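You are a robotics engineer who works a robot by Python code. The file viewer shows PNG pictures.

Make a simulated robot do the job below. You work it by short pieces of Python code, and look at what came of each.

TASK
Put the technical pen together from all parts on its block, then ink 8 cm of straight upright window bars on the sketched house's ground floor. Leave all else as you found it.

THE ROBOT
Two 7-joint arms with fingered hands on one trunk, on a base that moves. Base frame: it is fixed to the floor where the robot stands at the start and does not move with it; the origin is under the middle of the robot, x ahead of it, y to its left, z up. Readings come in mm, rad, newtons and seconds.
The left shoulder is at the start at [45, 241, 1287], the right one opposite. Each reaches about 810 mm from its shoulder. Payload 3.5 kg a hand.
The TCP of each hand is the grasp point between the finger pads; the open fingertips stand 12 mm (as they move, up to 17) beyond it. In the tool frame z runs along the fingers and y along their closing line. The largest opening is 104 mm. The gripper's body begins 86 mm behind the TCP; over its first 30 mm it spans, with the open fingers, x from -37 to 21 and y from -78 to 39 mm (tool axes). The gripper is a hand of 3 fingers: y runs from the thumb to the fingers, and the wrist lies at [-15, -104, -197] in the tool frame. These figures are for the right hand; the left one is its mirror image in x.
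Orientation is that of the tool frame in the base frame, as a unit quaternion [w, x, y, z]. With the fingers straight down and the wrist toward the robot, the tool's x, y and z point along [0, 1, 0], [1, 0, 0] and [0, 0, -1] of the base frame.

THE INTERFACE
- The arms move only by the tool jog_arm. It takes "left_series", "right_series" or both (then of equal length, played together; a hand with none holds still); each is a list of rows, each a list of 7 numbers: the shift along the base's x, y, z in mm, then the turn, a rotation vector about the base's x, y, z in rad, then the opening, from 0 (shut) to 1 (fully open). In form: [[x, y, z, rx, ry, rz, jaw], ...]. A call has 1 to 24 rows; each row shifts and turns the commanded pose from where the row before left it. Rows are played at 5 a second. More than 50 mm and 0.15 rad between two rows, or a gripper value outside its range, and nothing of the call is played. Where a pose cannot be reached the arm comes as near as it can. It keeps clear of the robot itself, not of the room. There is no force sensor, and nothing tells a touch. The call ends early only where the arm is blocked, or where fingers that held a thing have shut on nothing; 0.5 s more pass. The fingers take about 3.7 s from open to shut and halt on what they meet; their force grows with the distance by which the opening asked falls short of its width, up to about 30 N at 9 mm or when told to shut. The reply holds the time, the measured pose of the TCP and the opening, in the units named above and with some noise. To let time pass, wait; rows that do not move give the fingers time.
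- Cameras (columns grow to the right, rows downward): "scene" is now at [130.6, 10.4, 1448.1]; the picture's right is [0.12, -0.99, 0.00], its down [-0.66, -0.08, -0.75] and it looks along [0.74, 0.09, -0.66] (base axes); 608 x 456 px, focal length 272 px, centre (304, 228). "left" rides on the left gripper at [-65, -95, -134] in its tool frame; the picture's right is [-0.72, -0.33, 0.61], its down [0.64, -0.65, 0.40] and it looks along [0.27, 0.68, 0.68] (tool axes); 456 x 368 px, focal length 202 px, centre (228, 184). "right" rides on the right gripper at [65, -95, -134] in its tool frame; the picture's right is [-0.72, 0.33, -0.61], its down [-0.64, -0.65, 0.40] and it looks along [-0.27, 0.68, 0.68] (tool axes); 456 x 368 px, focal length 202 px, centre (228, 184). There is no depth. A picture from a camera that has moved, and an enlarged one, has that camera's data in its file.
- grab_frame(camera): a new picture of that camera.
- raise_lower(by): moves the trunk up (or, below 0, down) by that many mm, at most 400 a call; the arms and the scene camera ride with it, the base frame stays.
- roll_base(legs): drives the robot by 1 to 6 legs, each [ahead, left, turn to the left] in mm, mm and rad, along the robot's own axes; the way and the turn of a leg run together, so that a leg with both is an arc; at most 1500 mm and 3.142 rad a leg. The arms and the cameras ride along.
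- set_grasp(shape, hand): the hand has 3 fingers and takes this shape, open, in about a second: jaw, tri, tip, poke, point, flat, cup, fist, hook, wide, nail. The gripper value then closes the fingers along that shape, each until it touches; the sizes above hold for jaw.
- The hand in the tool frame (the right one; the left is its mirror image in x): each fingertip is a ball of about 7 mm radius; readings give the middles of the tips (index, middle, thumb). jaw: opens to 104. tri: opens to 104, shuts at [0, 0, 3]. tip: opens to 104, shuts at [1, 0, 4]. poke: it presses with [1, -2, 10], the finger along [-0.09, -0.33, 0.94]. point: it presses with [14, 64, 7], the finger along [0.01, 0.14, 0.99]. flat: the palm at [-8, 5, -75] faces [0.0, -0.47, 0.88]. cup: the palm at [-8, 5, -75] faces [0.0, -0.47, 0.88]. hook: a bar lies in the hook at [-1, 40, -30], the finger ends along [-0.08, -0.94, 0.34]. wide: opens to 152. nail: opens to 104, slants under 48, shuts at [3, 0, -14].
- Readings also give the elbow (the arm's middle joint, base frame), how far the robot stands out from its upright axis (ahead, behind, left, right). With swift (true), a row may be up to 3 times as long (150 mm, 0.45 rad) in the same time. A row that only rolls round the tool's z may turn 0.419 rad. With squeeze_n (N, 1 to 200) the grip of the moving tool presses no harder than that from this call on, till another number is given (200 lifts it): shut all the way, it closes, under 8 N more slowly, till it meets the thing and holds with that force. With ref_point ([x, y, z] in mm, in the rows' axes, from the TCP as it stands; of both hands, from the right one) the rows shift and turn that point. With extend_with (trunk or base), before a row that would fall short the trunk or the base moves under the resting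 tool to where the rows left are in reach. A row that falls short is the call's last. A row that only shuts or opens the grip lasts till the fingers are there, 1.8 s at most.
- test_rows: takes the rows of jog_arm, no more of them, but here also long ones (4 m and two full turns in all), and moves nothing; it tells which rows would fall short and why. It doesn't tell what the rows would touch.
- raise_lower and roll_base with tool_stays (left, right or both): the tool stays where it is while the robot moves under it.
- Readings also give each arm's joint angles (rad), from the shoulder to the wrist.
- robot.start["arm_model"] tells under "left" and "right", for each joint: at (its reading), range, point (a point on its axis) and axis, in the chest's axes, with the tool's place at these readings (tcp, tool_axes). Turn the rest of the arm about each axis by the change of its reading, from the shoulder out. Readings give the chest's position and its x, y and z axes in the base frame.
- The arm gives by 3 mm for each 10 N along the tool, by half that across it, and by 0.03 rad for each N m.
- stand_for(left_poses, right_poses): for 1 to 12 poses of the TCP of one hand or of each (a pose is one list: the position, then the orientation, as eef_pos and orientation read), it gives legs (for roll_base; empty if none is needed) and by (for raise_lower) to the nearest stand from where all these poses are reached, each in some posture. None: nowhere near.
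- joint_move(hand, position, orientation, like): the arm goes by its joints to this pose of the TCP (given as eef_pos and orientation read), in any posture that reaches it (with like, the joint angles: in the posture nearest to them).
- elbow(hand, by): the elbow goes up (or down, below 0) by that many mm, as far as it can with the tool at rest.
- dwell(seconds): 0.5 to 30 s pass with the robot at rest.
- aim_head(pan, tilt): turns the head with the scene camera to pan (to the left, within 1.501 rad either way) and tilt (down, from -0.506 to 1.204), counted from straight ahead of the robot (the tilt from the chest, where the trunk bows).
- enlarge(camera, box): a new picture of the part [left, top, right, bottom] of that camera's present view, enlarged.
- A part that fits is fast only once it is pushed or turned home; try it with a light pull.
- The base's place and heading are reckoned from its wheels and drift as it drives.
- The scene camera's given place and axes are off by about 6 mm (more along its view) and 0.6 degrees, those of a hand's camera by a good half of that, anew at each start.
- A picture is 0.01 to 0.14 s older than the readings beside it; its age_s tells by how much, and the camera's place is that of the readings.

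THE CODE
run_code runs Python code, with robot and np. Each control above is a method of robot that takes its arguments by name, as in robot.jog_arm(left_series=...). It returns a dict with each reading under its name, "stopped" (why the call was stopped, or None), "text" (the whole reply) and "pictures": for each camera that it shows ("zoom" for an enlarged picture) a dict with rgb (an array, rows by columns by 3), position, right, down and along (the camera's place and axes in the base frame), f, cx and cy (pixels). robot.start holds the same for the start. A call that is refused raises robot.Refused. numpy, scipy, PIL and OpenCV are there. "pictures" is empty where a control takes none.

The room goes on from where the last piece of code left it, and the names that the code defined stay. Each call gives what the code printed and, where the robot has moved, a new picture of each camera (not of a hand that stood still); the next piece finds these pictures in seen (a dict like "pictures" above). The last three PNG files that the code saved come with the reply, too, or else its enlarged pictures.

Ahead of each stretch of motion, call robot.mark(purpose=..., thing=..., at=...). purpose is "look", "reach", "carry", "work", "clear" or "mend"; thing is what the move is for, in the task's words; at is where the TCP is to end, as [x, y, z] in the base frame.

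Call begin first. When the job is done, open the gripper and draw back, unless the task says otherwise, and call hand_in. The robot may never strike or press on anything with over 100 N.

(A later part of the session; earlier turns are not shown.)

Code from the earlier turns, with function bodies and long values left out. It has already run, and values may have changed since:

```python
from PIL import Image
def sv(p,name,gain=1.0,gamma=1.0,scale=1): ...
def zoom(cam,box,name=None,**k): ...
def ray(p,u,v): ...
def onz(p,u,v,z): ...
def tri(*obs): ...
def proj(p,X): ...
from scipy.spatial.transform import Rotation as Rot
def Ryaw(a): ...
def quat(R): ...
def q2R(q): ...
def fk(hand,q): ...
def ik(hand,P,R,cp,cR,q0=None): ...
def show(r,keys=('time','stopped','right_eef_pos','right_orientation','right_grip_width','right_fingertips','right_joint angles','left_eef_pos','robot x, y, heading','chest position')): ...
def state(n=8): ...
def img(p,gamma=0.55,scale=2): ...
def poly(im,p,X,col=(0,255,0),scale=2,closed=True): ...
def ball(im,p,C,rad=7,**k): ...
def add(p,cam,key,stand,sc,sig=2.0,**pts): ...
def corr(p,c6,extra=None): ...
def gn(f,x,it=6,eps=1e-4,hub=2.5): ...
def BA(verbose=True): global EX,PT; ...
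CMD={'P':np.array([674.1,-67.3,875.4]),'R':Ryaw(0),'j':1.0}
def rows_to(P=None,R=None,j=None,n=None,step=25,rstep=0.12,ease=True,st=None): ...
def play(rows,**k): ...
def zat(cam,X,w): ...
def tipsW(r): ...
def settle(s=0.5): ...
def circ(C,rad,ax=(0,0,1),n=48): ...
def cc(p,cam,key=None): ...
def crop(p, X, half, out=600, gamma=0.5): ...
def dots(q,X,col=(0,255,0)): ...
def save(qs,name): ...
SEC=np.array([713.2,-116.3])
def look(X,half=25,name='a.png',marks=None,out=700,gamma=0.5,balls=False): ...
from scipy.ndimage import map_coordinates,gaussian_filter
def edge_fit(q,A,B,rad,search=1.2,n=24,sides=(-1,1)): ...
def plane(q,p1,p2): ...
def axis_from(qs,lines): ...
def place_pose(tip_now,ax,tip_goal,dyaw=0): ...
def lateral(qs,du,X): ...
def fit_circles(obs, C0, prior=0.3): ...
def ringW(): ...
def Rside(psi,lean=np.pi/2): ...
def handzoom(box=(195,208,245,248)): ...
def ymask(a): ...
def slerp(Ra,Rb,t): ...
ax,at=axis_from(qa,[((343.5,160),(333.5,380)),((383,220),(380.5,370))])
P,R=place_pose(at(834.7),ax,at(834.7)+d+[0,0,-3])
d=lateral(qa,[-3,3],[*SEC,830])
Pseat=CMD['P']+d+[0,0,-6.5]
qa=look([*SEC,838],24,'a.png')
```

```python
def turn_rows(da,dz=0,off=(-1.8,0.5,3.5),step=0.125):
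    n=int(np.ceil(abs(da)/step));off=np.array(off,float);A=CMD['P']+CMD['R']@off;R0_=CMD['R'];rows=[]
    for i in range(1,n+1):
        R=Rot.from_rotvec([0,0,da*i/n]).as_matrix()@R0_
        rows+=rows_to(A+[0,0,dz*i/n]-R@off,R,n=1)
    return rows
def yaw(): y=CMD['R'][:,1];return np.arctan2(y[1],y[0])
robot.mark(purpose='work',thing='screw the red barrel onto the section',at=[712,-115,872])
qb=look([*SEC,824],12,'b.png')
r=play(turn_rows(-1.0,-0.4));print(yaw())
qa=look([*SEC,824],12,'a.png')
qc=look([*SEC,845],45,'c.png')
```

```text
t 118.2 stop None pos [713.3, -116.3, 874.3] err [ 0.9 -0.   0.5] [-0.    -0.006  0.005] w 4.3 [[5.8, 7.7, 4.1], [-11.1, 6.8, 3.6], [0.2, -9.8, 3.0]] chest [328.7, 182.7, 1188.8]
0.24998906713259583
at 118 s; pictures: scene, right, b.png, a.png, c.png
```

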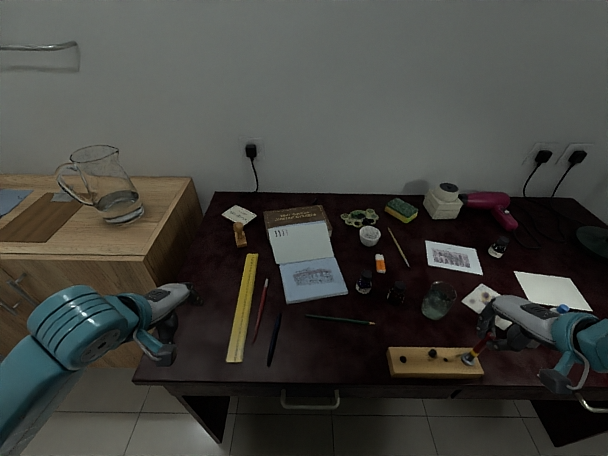

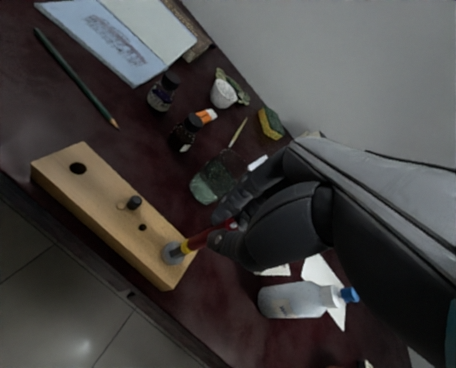

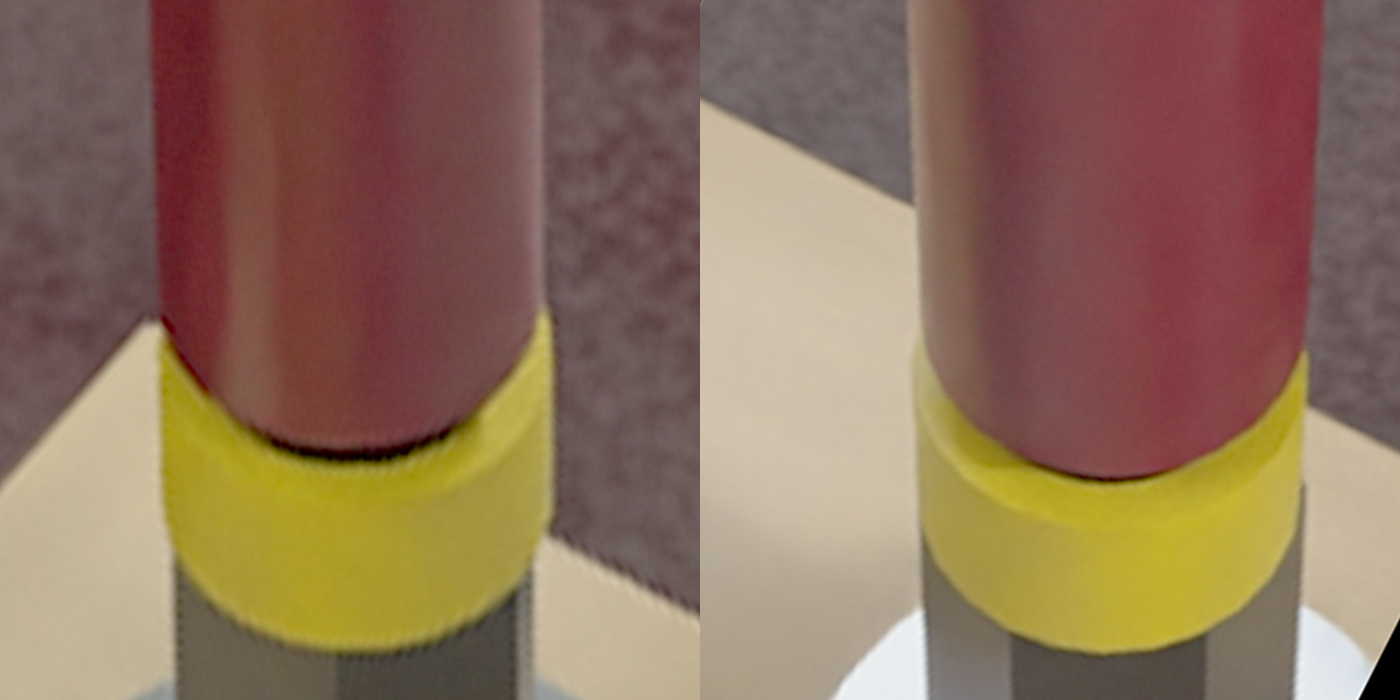

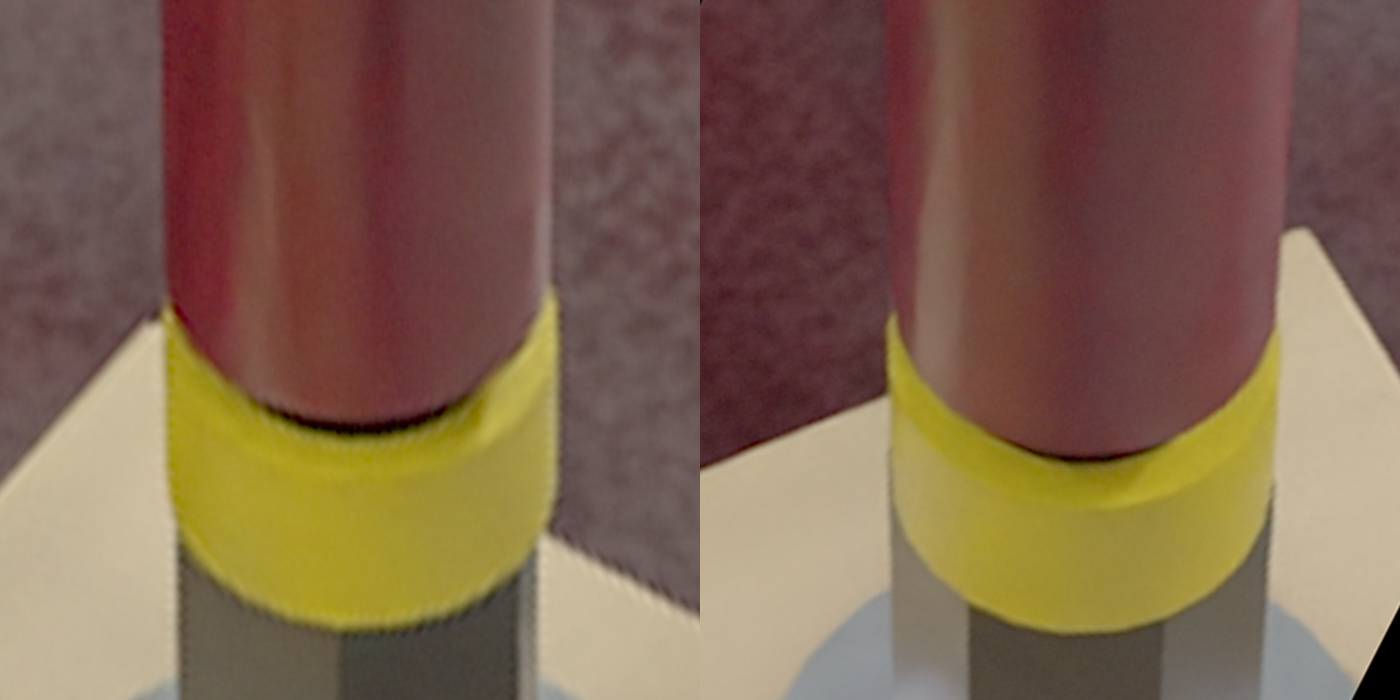

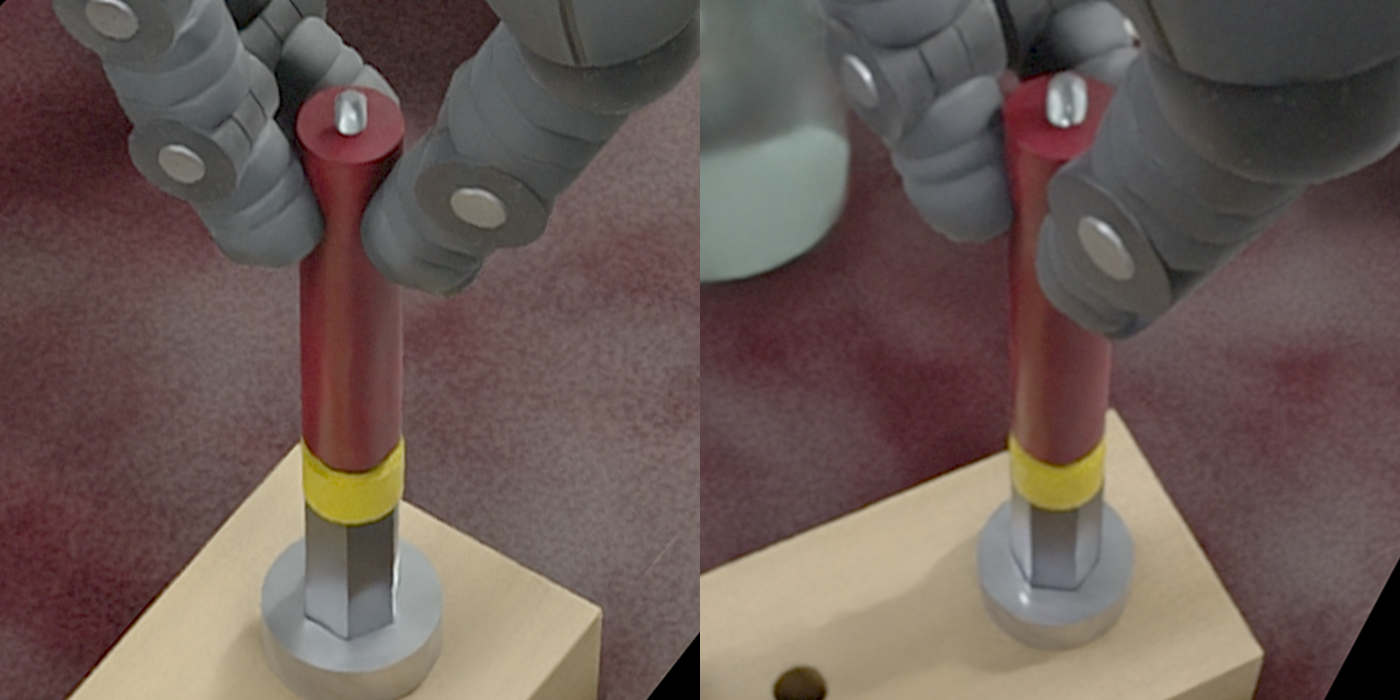

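```python
robot.mark(purpose='work',thing='push the red barrel home on the section',at=[712.5,-116,871])
r=play(rows_to(CMD['P']+[-0.6,0.6,-4.5],n=4,ease=False),squeeze_n=25)
qa=look([*SEC,824],12,'a.png')
qc=look([*SEC,845],45,'c.png')
```

```text
t 119.4 stop None pos [713.6, -116.0, 874.7] err [ 1.8 -0.3  5.4] [-0.001 -0.014  0.008] w 2.0 [[5.1, 4.9, 3.1], [-12.3, 10.2, 4.2], [1.0, -3.6, 0.5]] chest [328.3, 183.1, 1188.9]
at 119 s; pictures: scene, a.png, c.png
```

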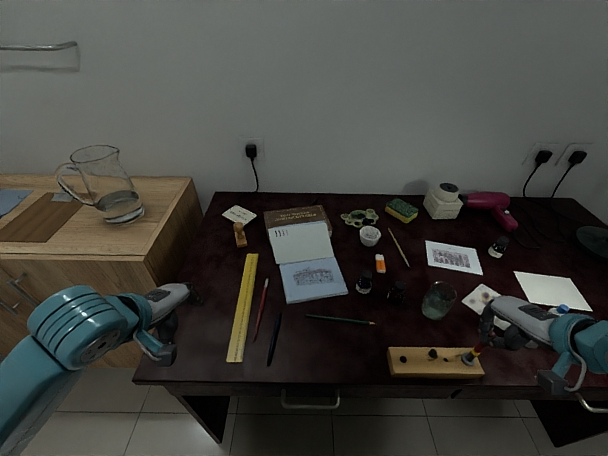

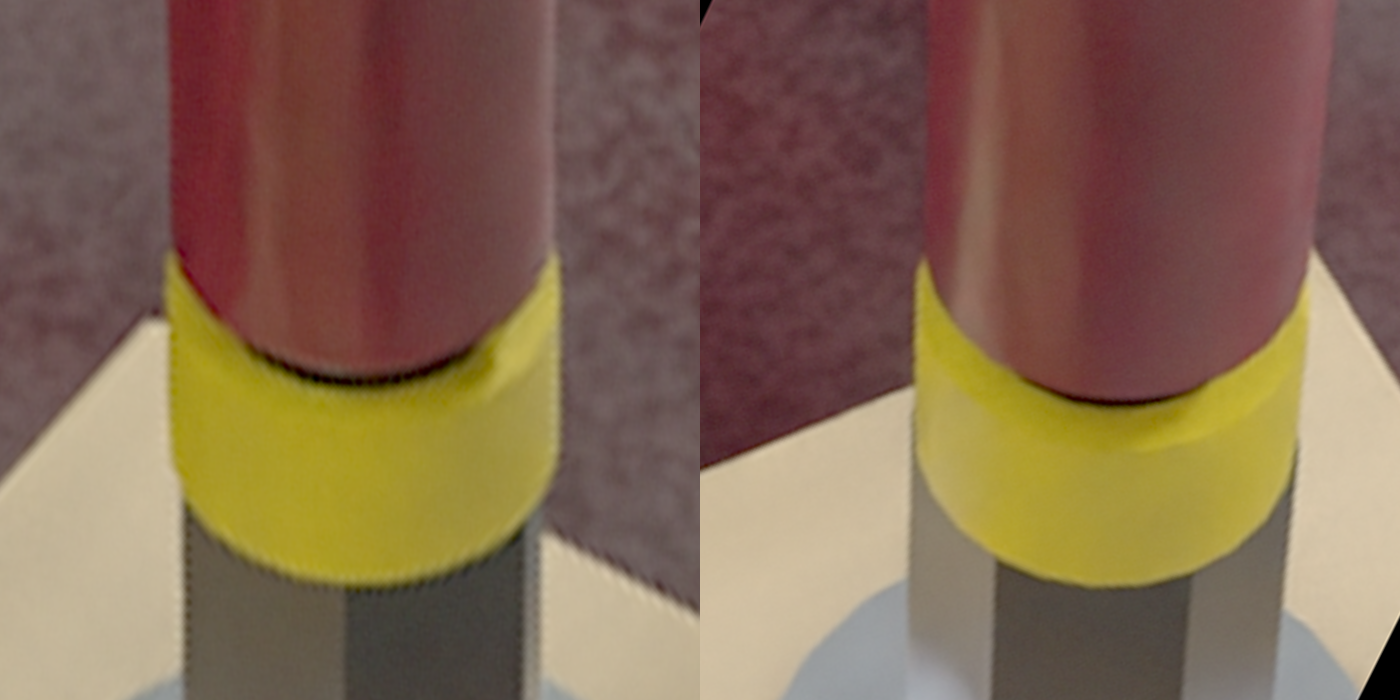

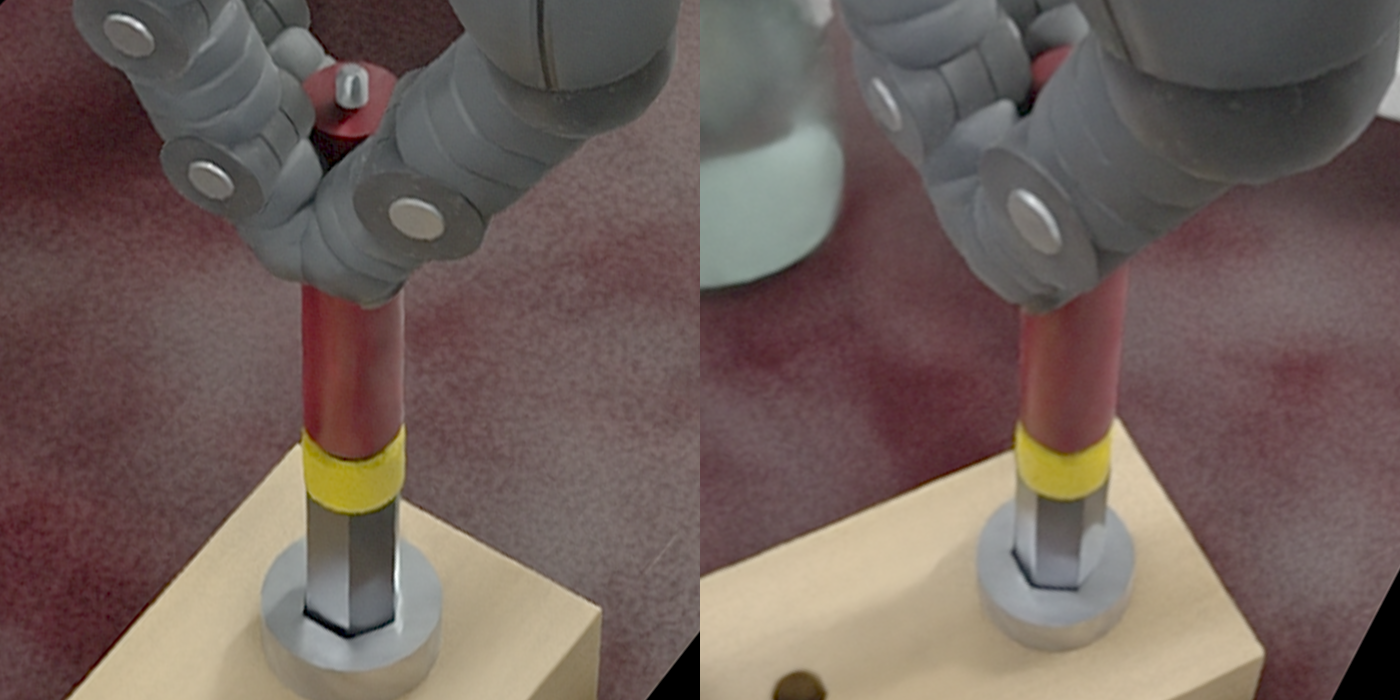

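```python
robot.mark(purpose='work',thing='screw the red barrel onto the section',at=[713,-117,874])
r=play(rows_to(CMD['P']+[0,0,6],None,0.1,n=1)+rows_to(j=0.22,n=1),squeeze_n=12)
qa=look([*SEC,824],12,'a.png')
qc=look([*SEC,845],45,'c.png')
for y1_ in (2.3,2.6,-0.7,-1.0):
    st=dict(CMD);rows=rows_to([713,-117,875],Ryaw(y1_),n=12,st=st)
    print(y1_,robot.test_rows(right_series=rows)['text'])
```

```text
t 120.7 stop None pos [710.1, -115.2, 873.5] err [-1.7  0.5 -1.8] [-0.002 -0.002  0.005] w 21.4 [[6.3, 17.9, 4.3], [-11.5, 18.7, 3.6], [-0.3, -18.7, 3.5]] chest [329.1, 182.5, 1188.8]
2.3 every row is in reach
right fingertips at the last pose, as now bent (base frame): [[696.0, -108.0, 870.0], [708.0, -96.0, 870.0], [725.0, -131.0, 871.0]]
2.6 every row is in reach
right fingertips at the last pose, as now bent (base frame): [[694.0, -113.0, 870.0], [702.0, -98.0, 870.0], [729.0, -127.0, 871.0]]
-0.7 every row is in reach
right fingertips at the last pose, as now bent (base frame): [[730.0, -124.0, 870.0], [720.0, -138.0, 870.0], [698.0, -105.0, 871.0]]
-1.0 every row is in reach
right fingertips at the last pose, as now bent (base frame): [[727.0, -129.0, 870.0], [714.0, -139.0, 870.0], [702.0, -101.0, 871.0]]
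at 121 s; pictures: scene, right, a.png, c.png
```

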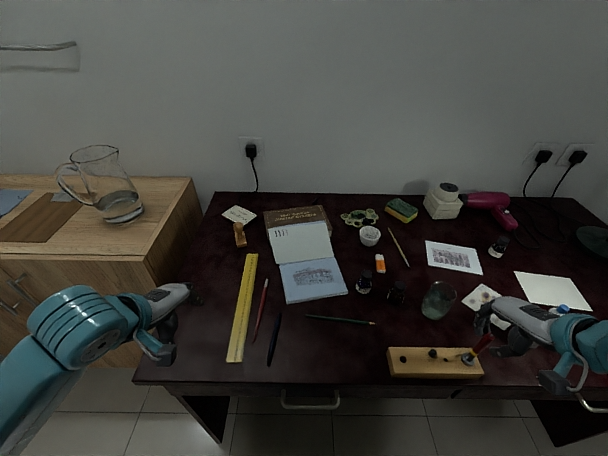

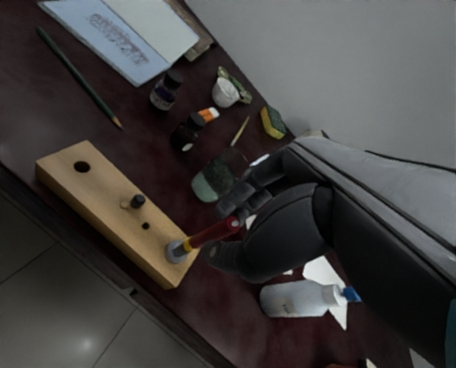

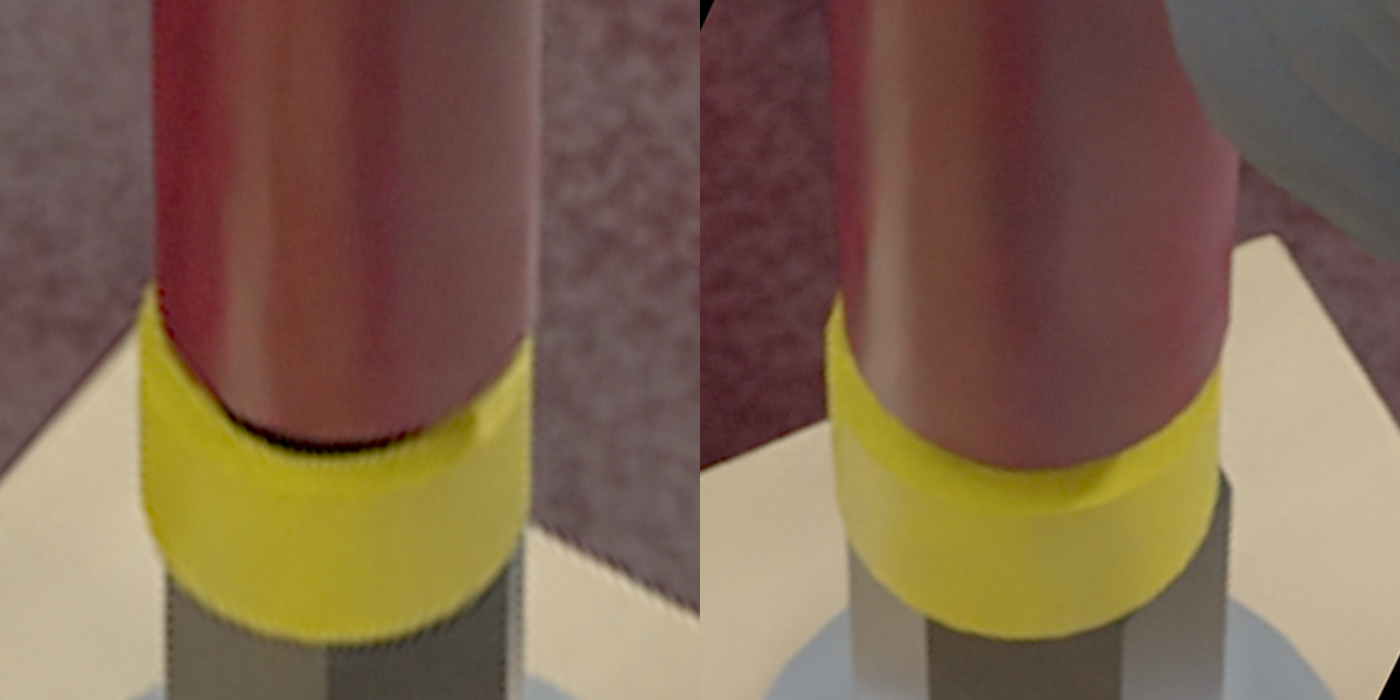

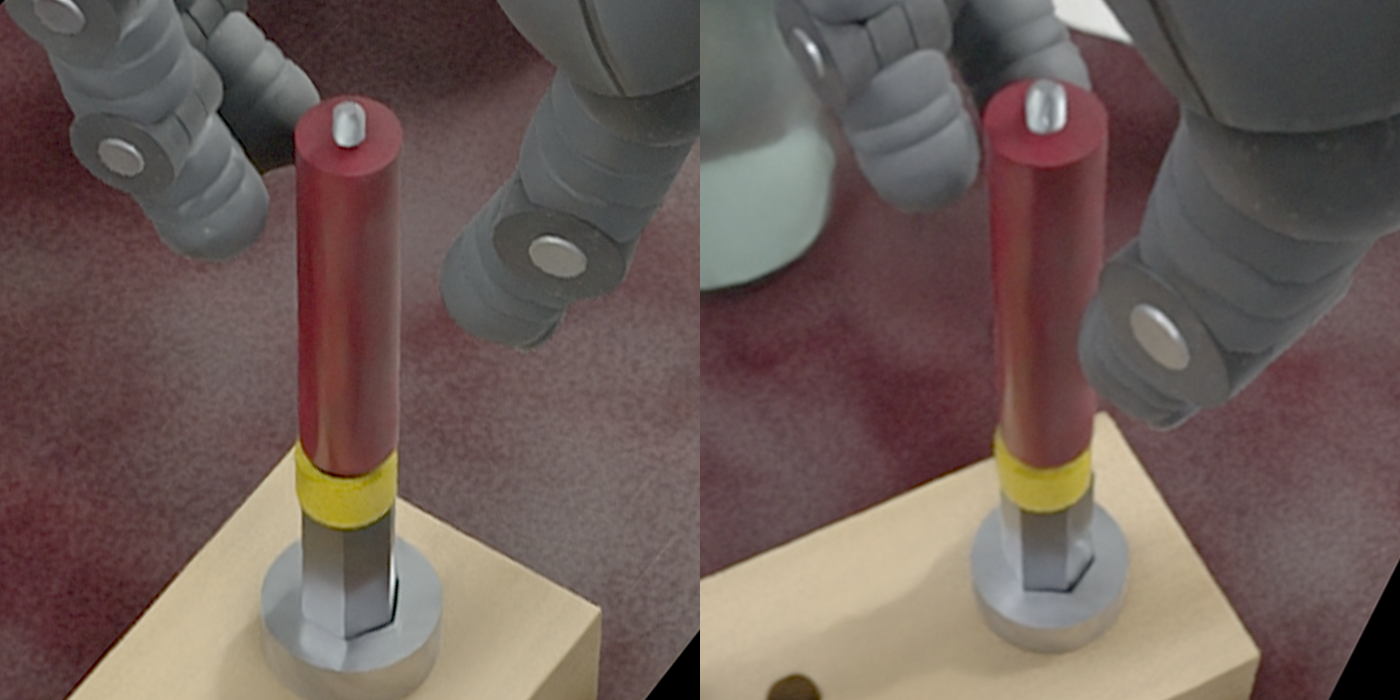

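```python
r=play(rows_to([713.3,-116.6,875],Ryaw(0.38),0.24,n=1)+rows_to(None,Ryaw(2.2),0.2,n=8))
r=settle();print(r['right_joint angles'])
qa=look([*SEC,824],12,'a.png')
qc=look([*SEC,871],30,'c.png',balls=True)
```

```text
t 123.0 stop None pos [713.4, -116.1, 872.8] err [ 0.1  0.5 -2.2] [ 0.001 -0.004  0.01 ] w 21.6 [[6.3, 17.9, 4.3], [-10.5, 18.1, 4.3], [-0.3, -18.7, 3.5]] chest [330.2, 182.4, 1187.4]
settled [713.4, -116.0, 872.8] err [ 0.1  0.6 -2.2] [ 0.001 -0.004  0.007] w 21.6 [[6.3, 17.9, 4.3], [-10.5, 18.1, 4.3], [-0.3, -18.7, 3.5]]
[0.927, 0.838, -0.717, 1.457, 1.696, -1.836, -1.71]
at 123 s; pictures: scene, right, a.png, c.png
```

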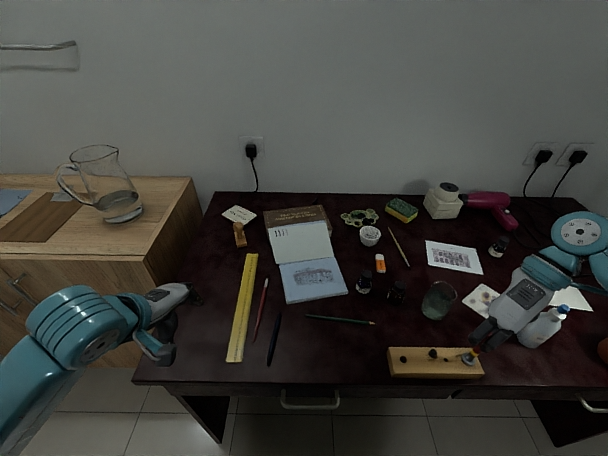

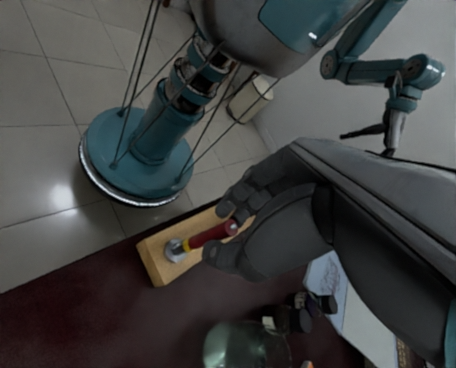

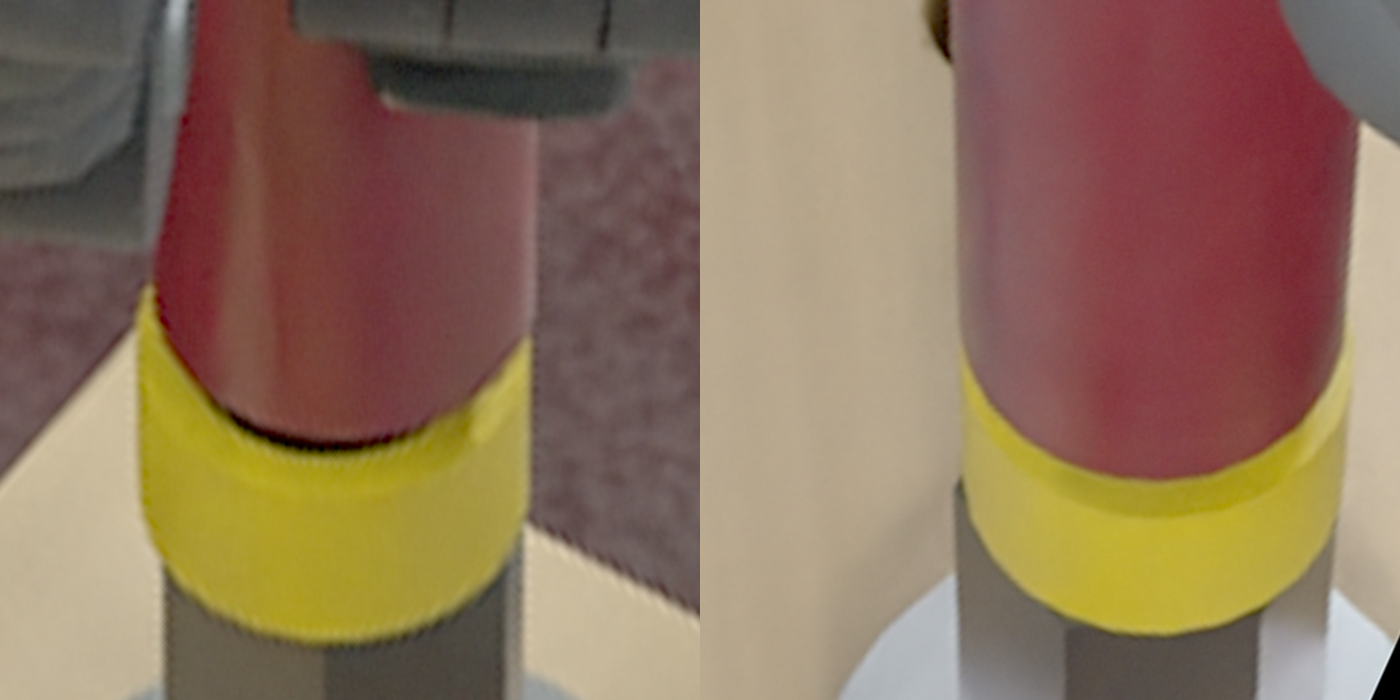

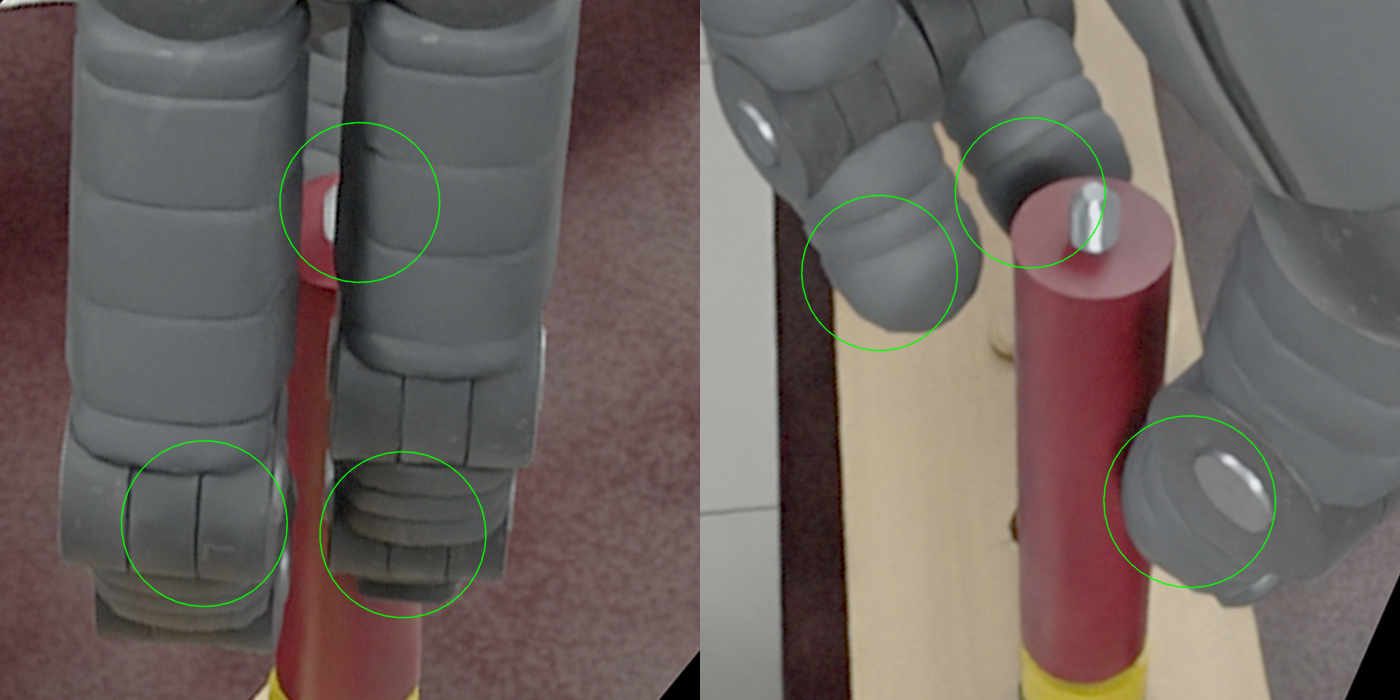

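```python
r=play(rows_to([714.6,-117.7,876.5],None,0.15,n=1)+rows_to(j=0,n=1),squeeze_n=11)
qb=look([*SEC,845],45,'b.png')
r=play(rows_to([713.4,-116.7,873.0],Ryaw(0.25),n=14,ease=False));print(r['right_joint angles'])
qa=look([*SEC,824],12,'a.png')
qc=look([*SEC,845],45,'c.png')
```

```text
t 125.3 stop None pos [713.5, -118.0, 875.7] err [-1.1 -0.3 -0.8] [ 0.003 -0.003  0.007] w 3.2 [[5.5, 8.6, 4.7], [-11.0, 7.2, 4.0], [-0.4, -12.3, 3.2]] chest [329.4, 183.2, 1188.6]
t 128.6 stop None pos [712.4, -116.0, 873.8] err [-1.   0.7  0.8] [0.    0.    0.007] w 4.5 [[7.0, 8.0, 4.1], [-11.9, 6.1, 2.7], [-0.1, -10.4, 1.5]] chest [329.5, 183.2, 1188.2]
[0.382, 1.234, -0.522, 2.232, 0.784, -1.023, 0.639]
at 129 s; pictures: scene, right, b.png, a.png, c.png
```

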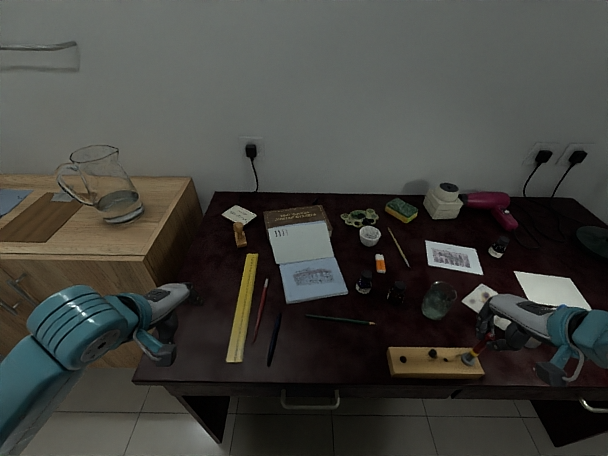

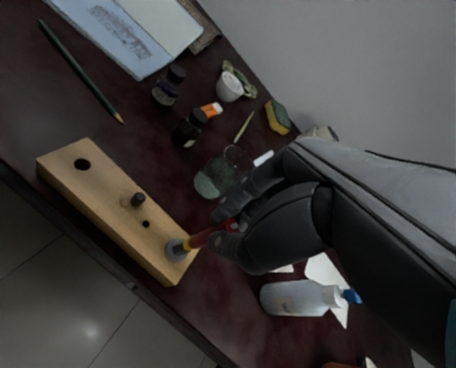

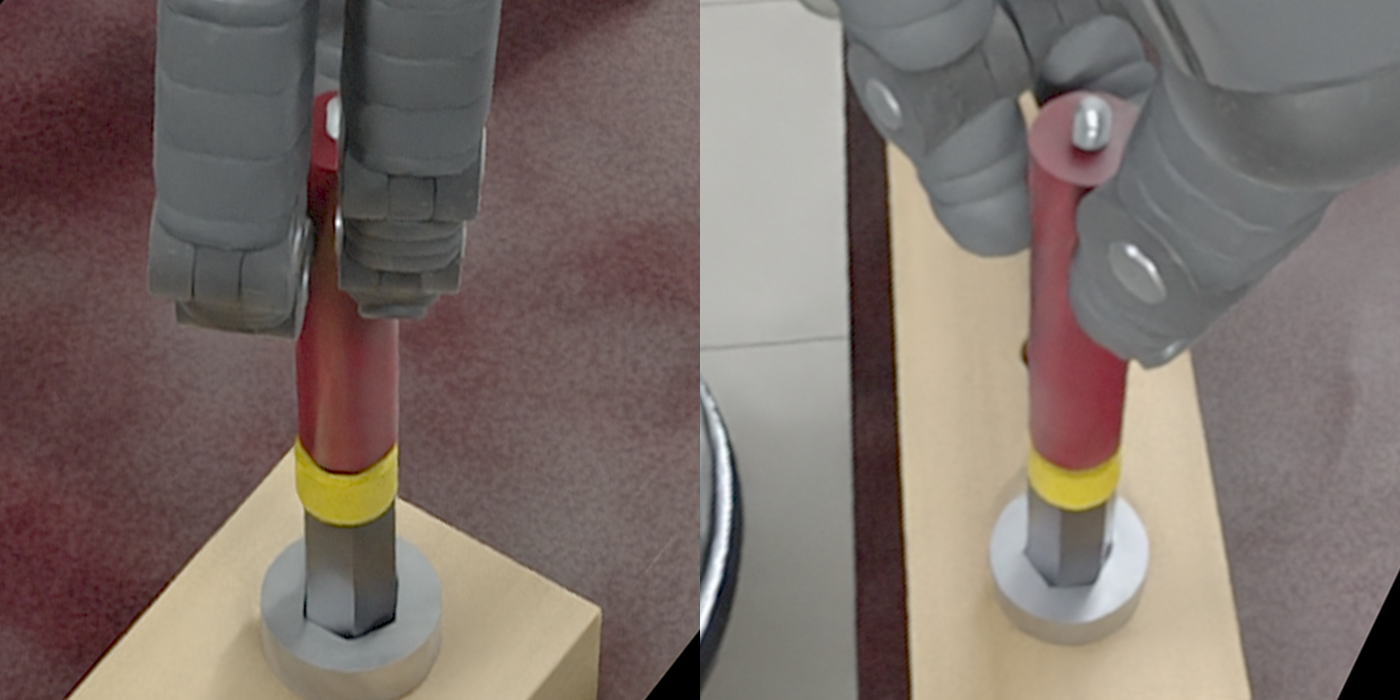

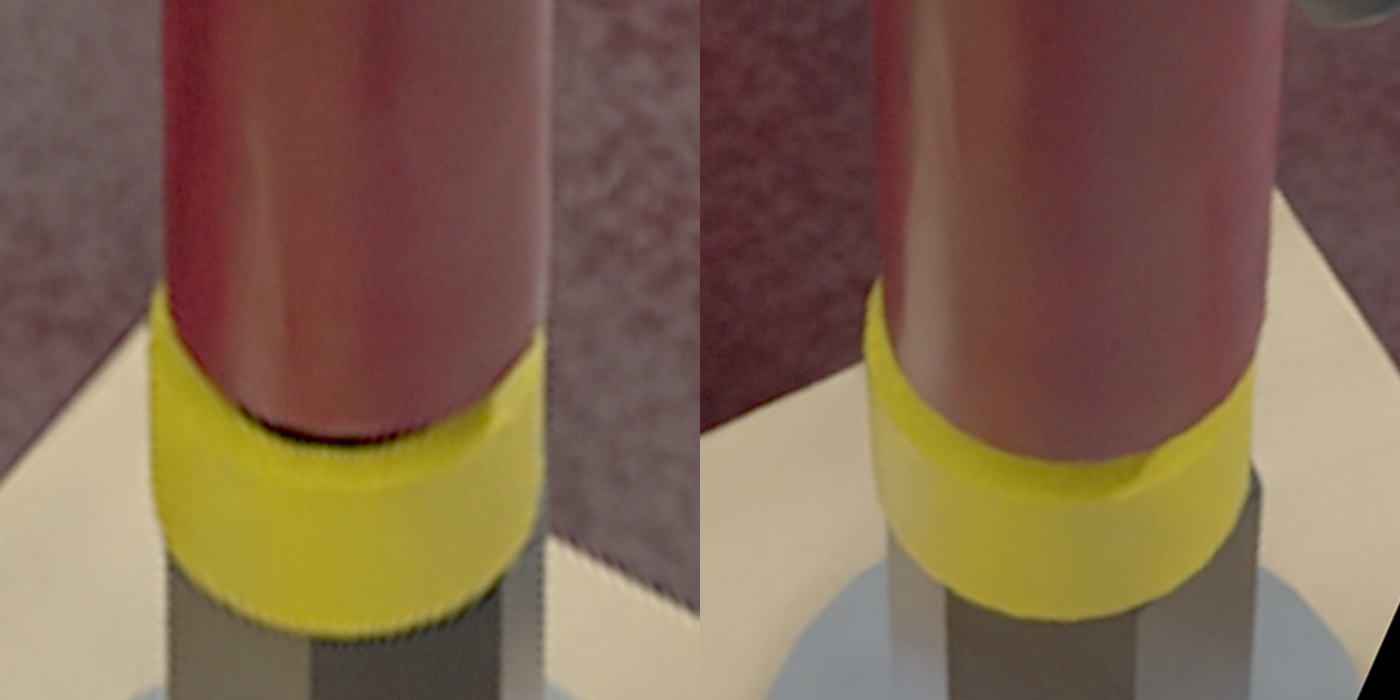

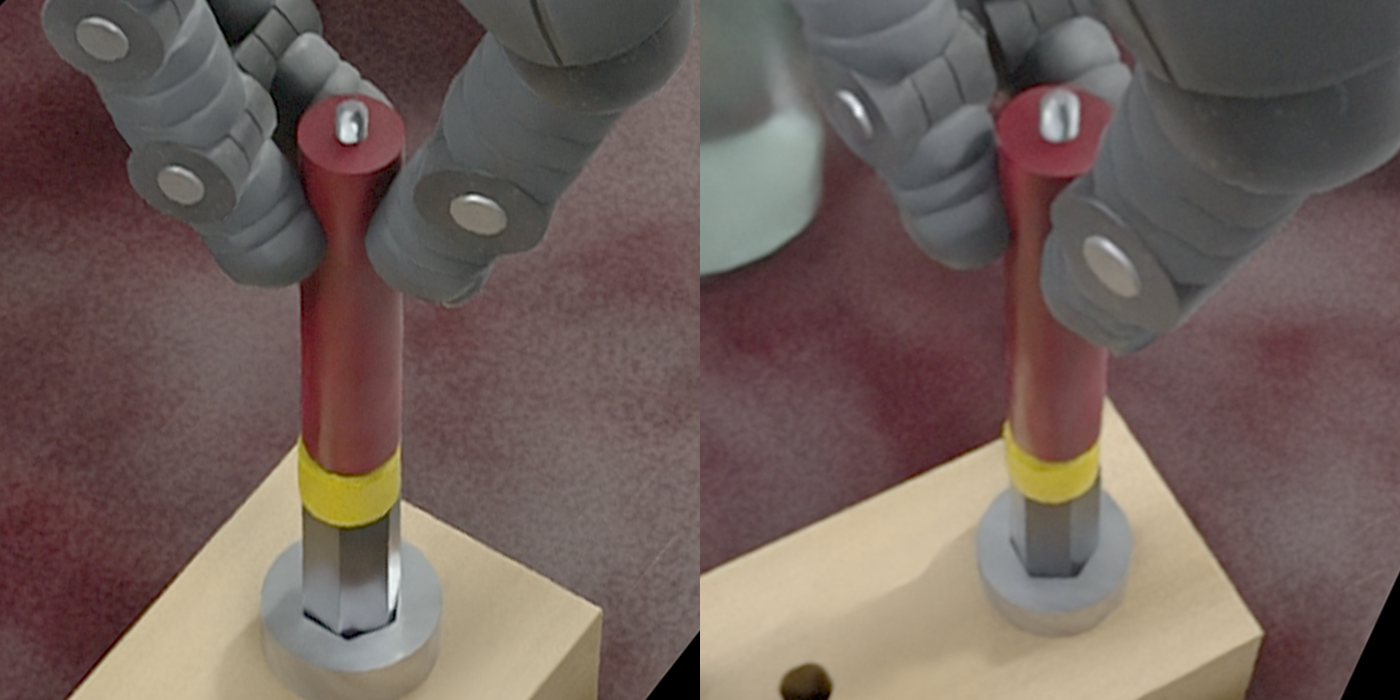

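```python
def topzoom():
    return zat('right',[713.3,-116.6,886],36)
TZ=[topzoom()]
r=play(rows_to([713.2,-116.3,872.3],Ryaw(-0.75),n=8,ease=False));print(r['right_joint angles'])
TZ.append(topzoom())
Image.fromarray(np.hstack([img(p,0.5,1.6) for p in TZ])).save('b.png')
qa=look([*SEC,824],12,'a.png')
qc=look([*SEC,845],45,'c.png')
```

```text
t 130.6 stop None pos [712.3, -115.7, 873.6] err [-0.9  0.6  1.3] [ 0.002 -0.004  0.009] w 4.0 [[4.3, 7.9, 3.0], [-10.7, 6.4, 3.1], [0.4, -10.5, 3.2]] chest [329.7, 183.5, 1188.2]
[0.494, 0.777, -0.579, 2.265, 0.227, -1.936, 1.419]
at 131 s; pictures: scene, right, b.png, a.png, c.png
```

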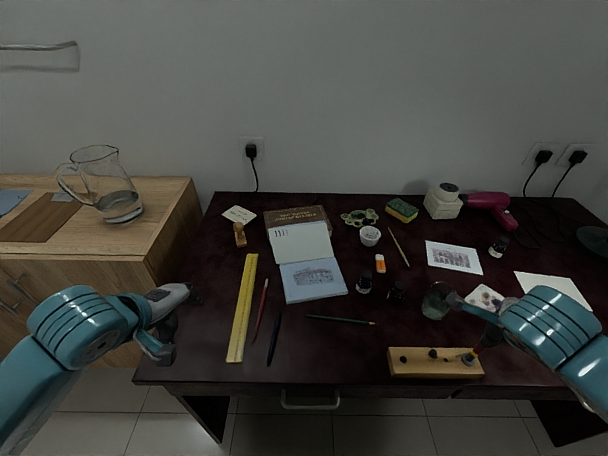

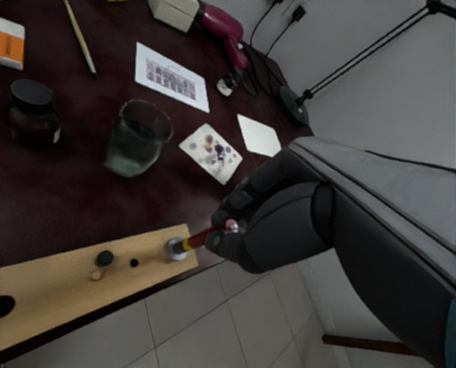

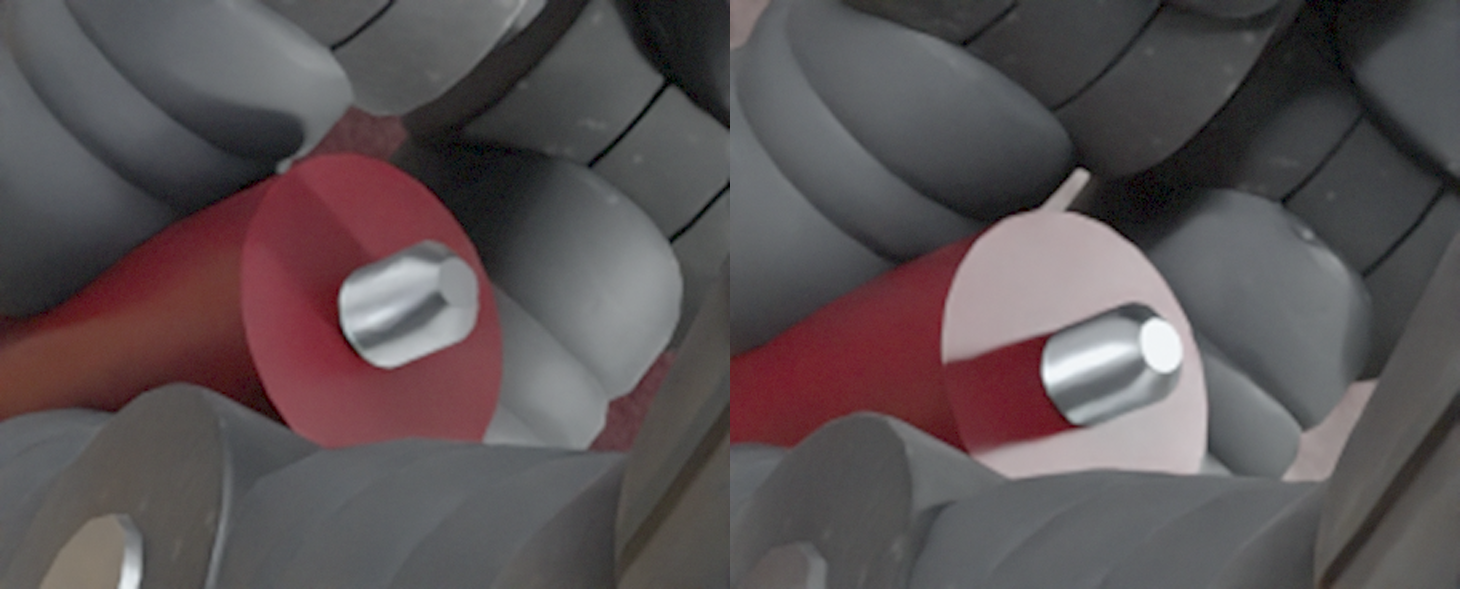

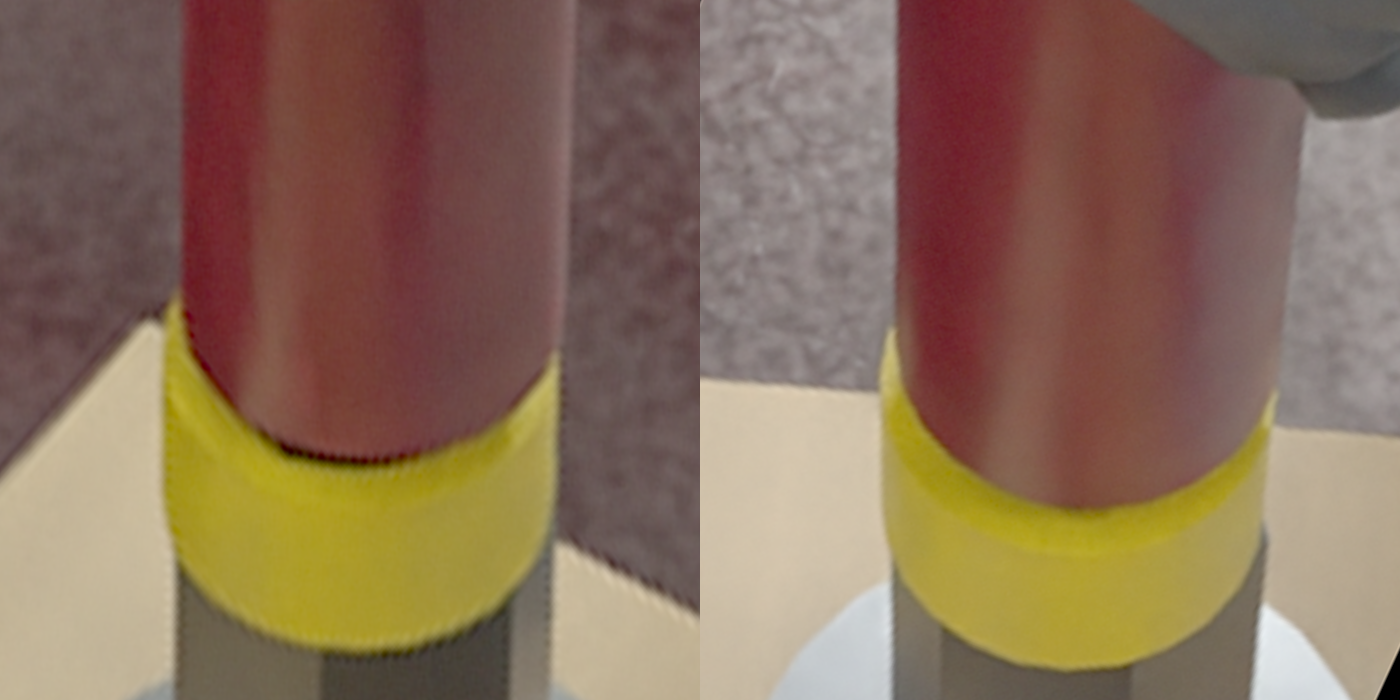

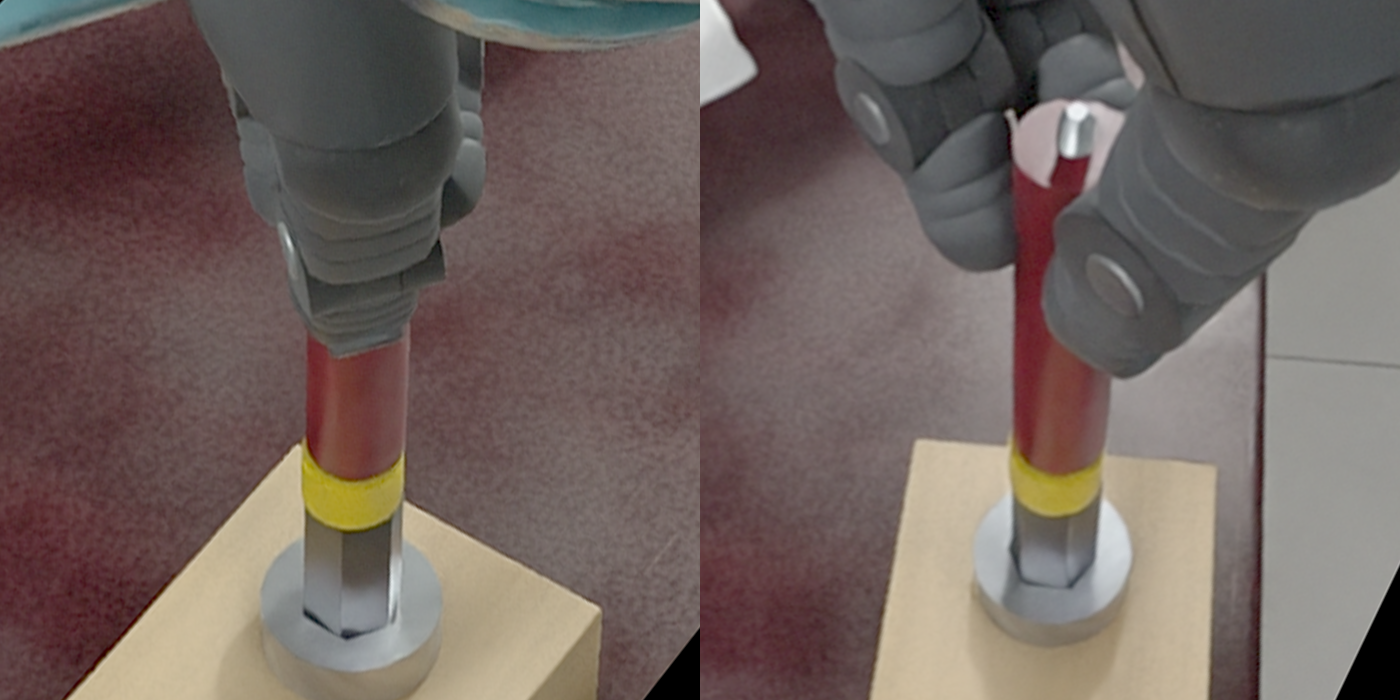

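```python
def gapmeasure(q):
    a=q['clean'].astype(float);Y=gaussian_filter(a[...,1]-a[...,2],1.5)
    m=Y>55;vs,us=np.nonzero(m);uc=(np.percentile(us,0.5)+np.percentile(us,99.5))/2
    G=gaussian_filter(a[...,1],1.2);RG_=gaussian_filter(a[...,0]-a[...,1],1.2)
    bots=[];tops=[];reds=[]
    for u in range(int(uc-70),int(uc+71),5):
        sag=0.79*(197-np.sqrt(197**2-(u-uc)**2))
        col=Y[:,u];idx=np.nonzero(col>0.5*np.percentile(col,92))[0]
        bots.append(idx.max()+sag);tops.append(idx.min()+sag)
        Rr=gaussian_filter(a[:,u,0],1.2);seg=np.arange(idx.min()-30,idx.min()+3);g=np.gradient(Rr)[seg]
        reds.append(seg[np.argmin(g)]+sag)
    b,t,rd=np.median(bots),np.median(tops),np.median(reds)
    print('uc %.0f ring bottom %.1f yellow top %.1f red edge %.1f | yellow %.1f red-bottom %.1f'%(uc,b,t,rd,b-t,b-rd))
gapmeasure(qa[0]);GQ=[qa]
def stroke(ya=2.3,yb=-0.72,sq=11,z0=876.0,feed=2.5):
    r=play(rows_to(CMD['P']+[0,0,2],None,0.06,n=1)+rows_to(j=0.2,n=1)+rows_to(None,Ryaw((yaw()+ya)/2),n=5,ease=False)+rows_to(None,Ryaw(ya-0.1),n=5,ease=False)+rows_to([714.3,-117.4,z0],Ryaw(ya),0.15,n=1)+rows_to(j=0,n=1),squeeze_n=sq)
    if r['stopped']: return r
    r=play(rows_to([713.7,-116.9,z0-feed],Ryaw(ya-0.12),n=1)+rows_to(None,Ryaw(0.85),n=7,ease=False)+rows_to([713.4,-116.2,z0-feed-0.5],Ryaw(0.71),n=1)+rows_to(None,Ryaw(yb),n=7,ease=False))
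    return r
r=stroke()
qa=look([*SEC,824],12,'a.png');gapmeasure(qa[0]);GQ.append(qa)
qc=look([*SEC,845],45,'c.png')
```

```text
uc 357 ring bottom 651.5 yellow top 464.5 red edge 456.3 | yellow 187.0 red-bottom 195.2
t 136.2 stop None pos [711.6, -117.5, 874.2] err [-2.7 -0.1 -1.8] [-0.002  0.006  0.007] w 7.0 [[5.8, 10.5, 2.9], [-10.7, 6.4, 3.1], [0.4, -12.0, 2.3]] chest [329.7, 182.8, 1188.5]
t 140.1 stop None pos [712.1, -115.3, 872.7] err [-1.3  0.9 -0.3] [ 0.001 -0.002  0.003] w 3.3 [[6.8, 9.4, 3.9], [-11.0, 3.3, 2.8], [1.2, -10.2, 2.4]] chest [328.8, 183.2, 1189.1]
uc 338 ring bottom 648.2 yellow top 464.1 red edge 453.6 | yellow 184.1 red-bottom 194.6
at 140 s; pictures: scene, a.png, c.png
```

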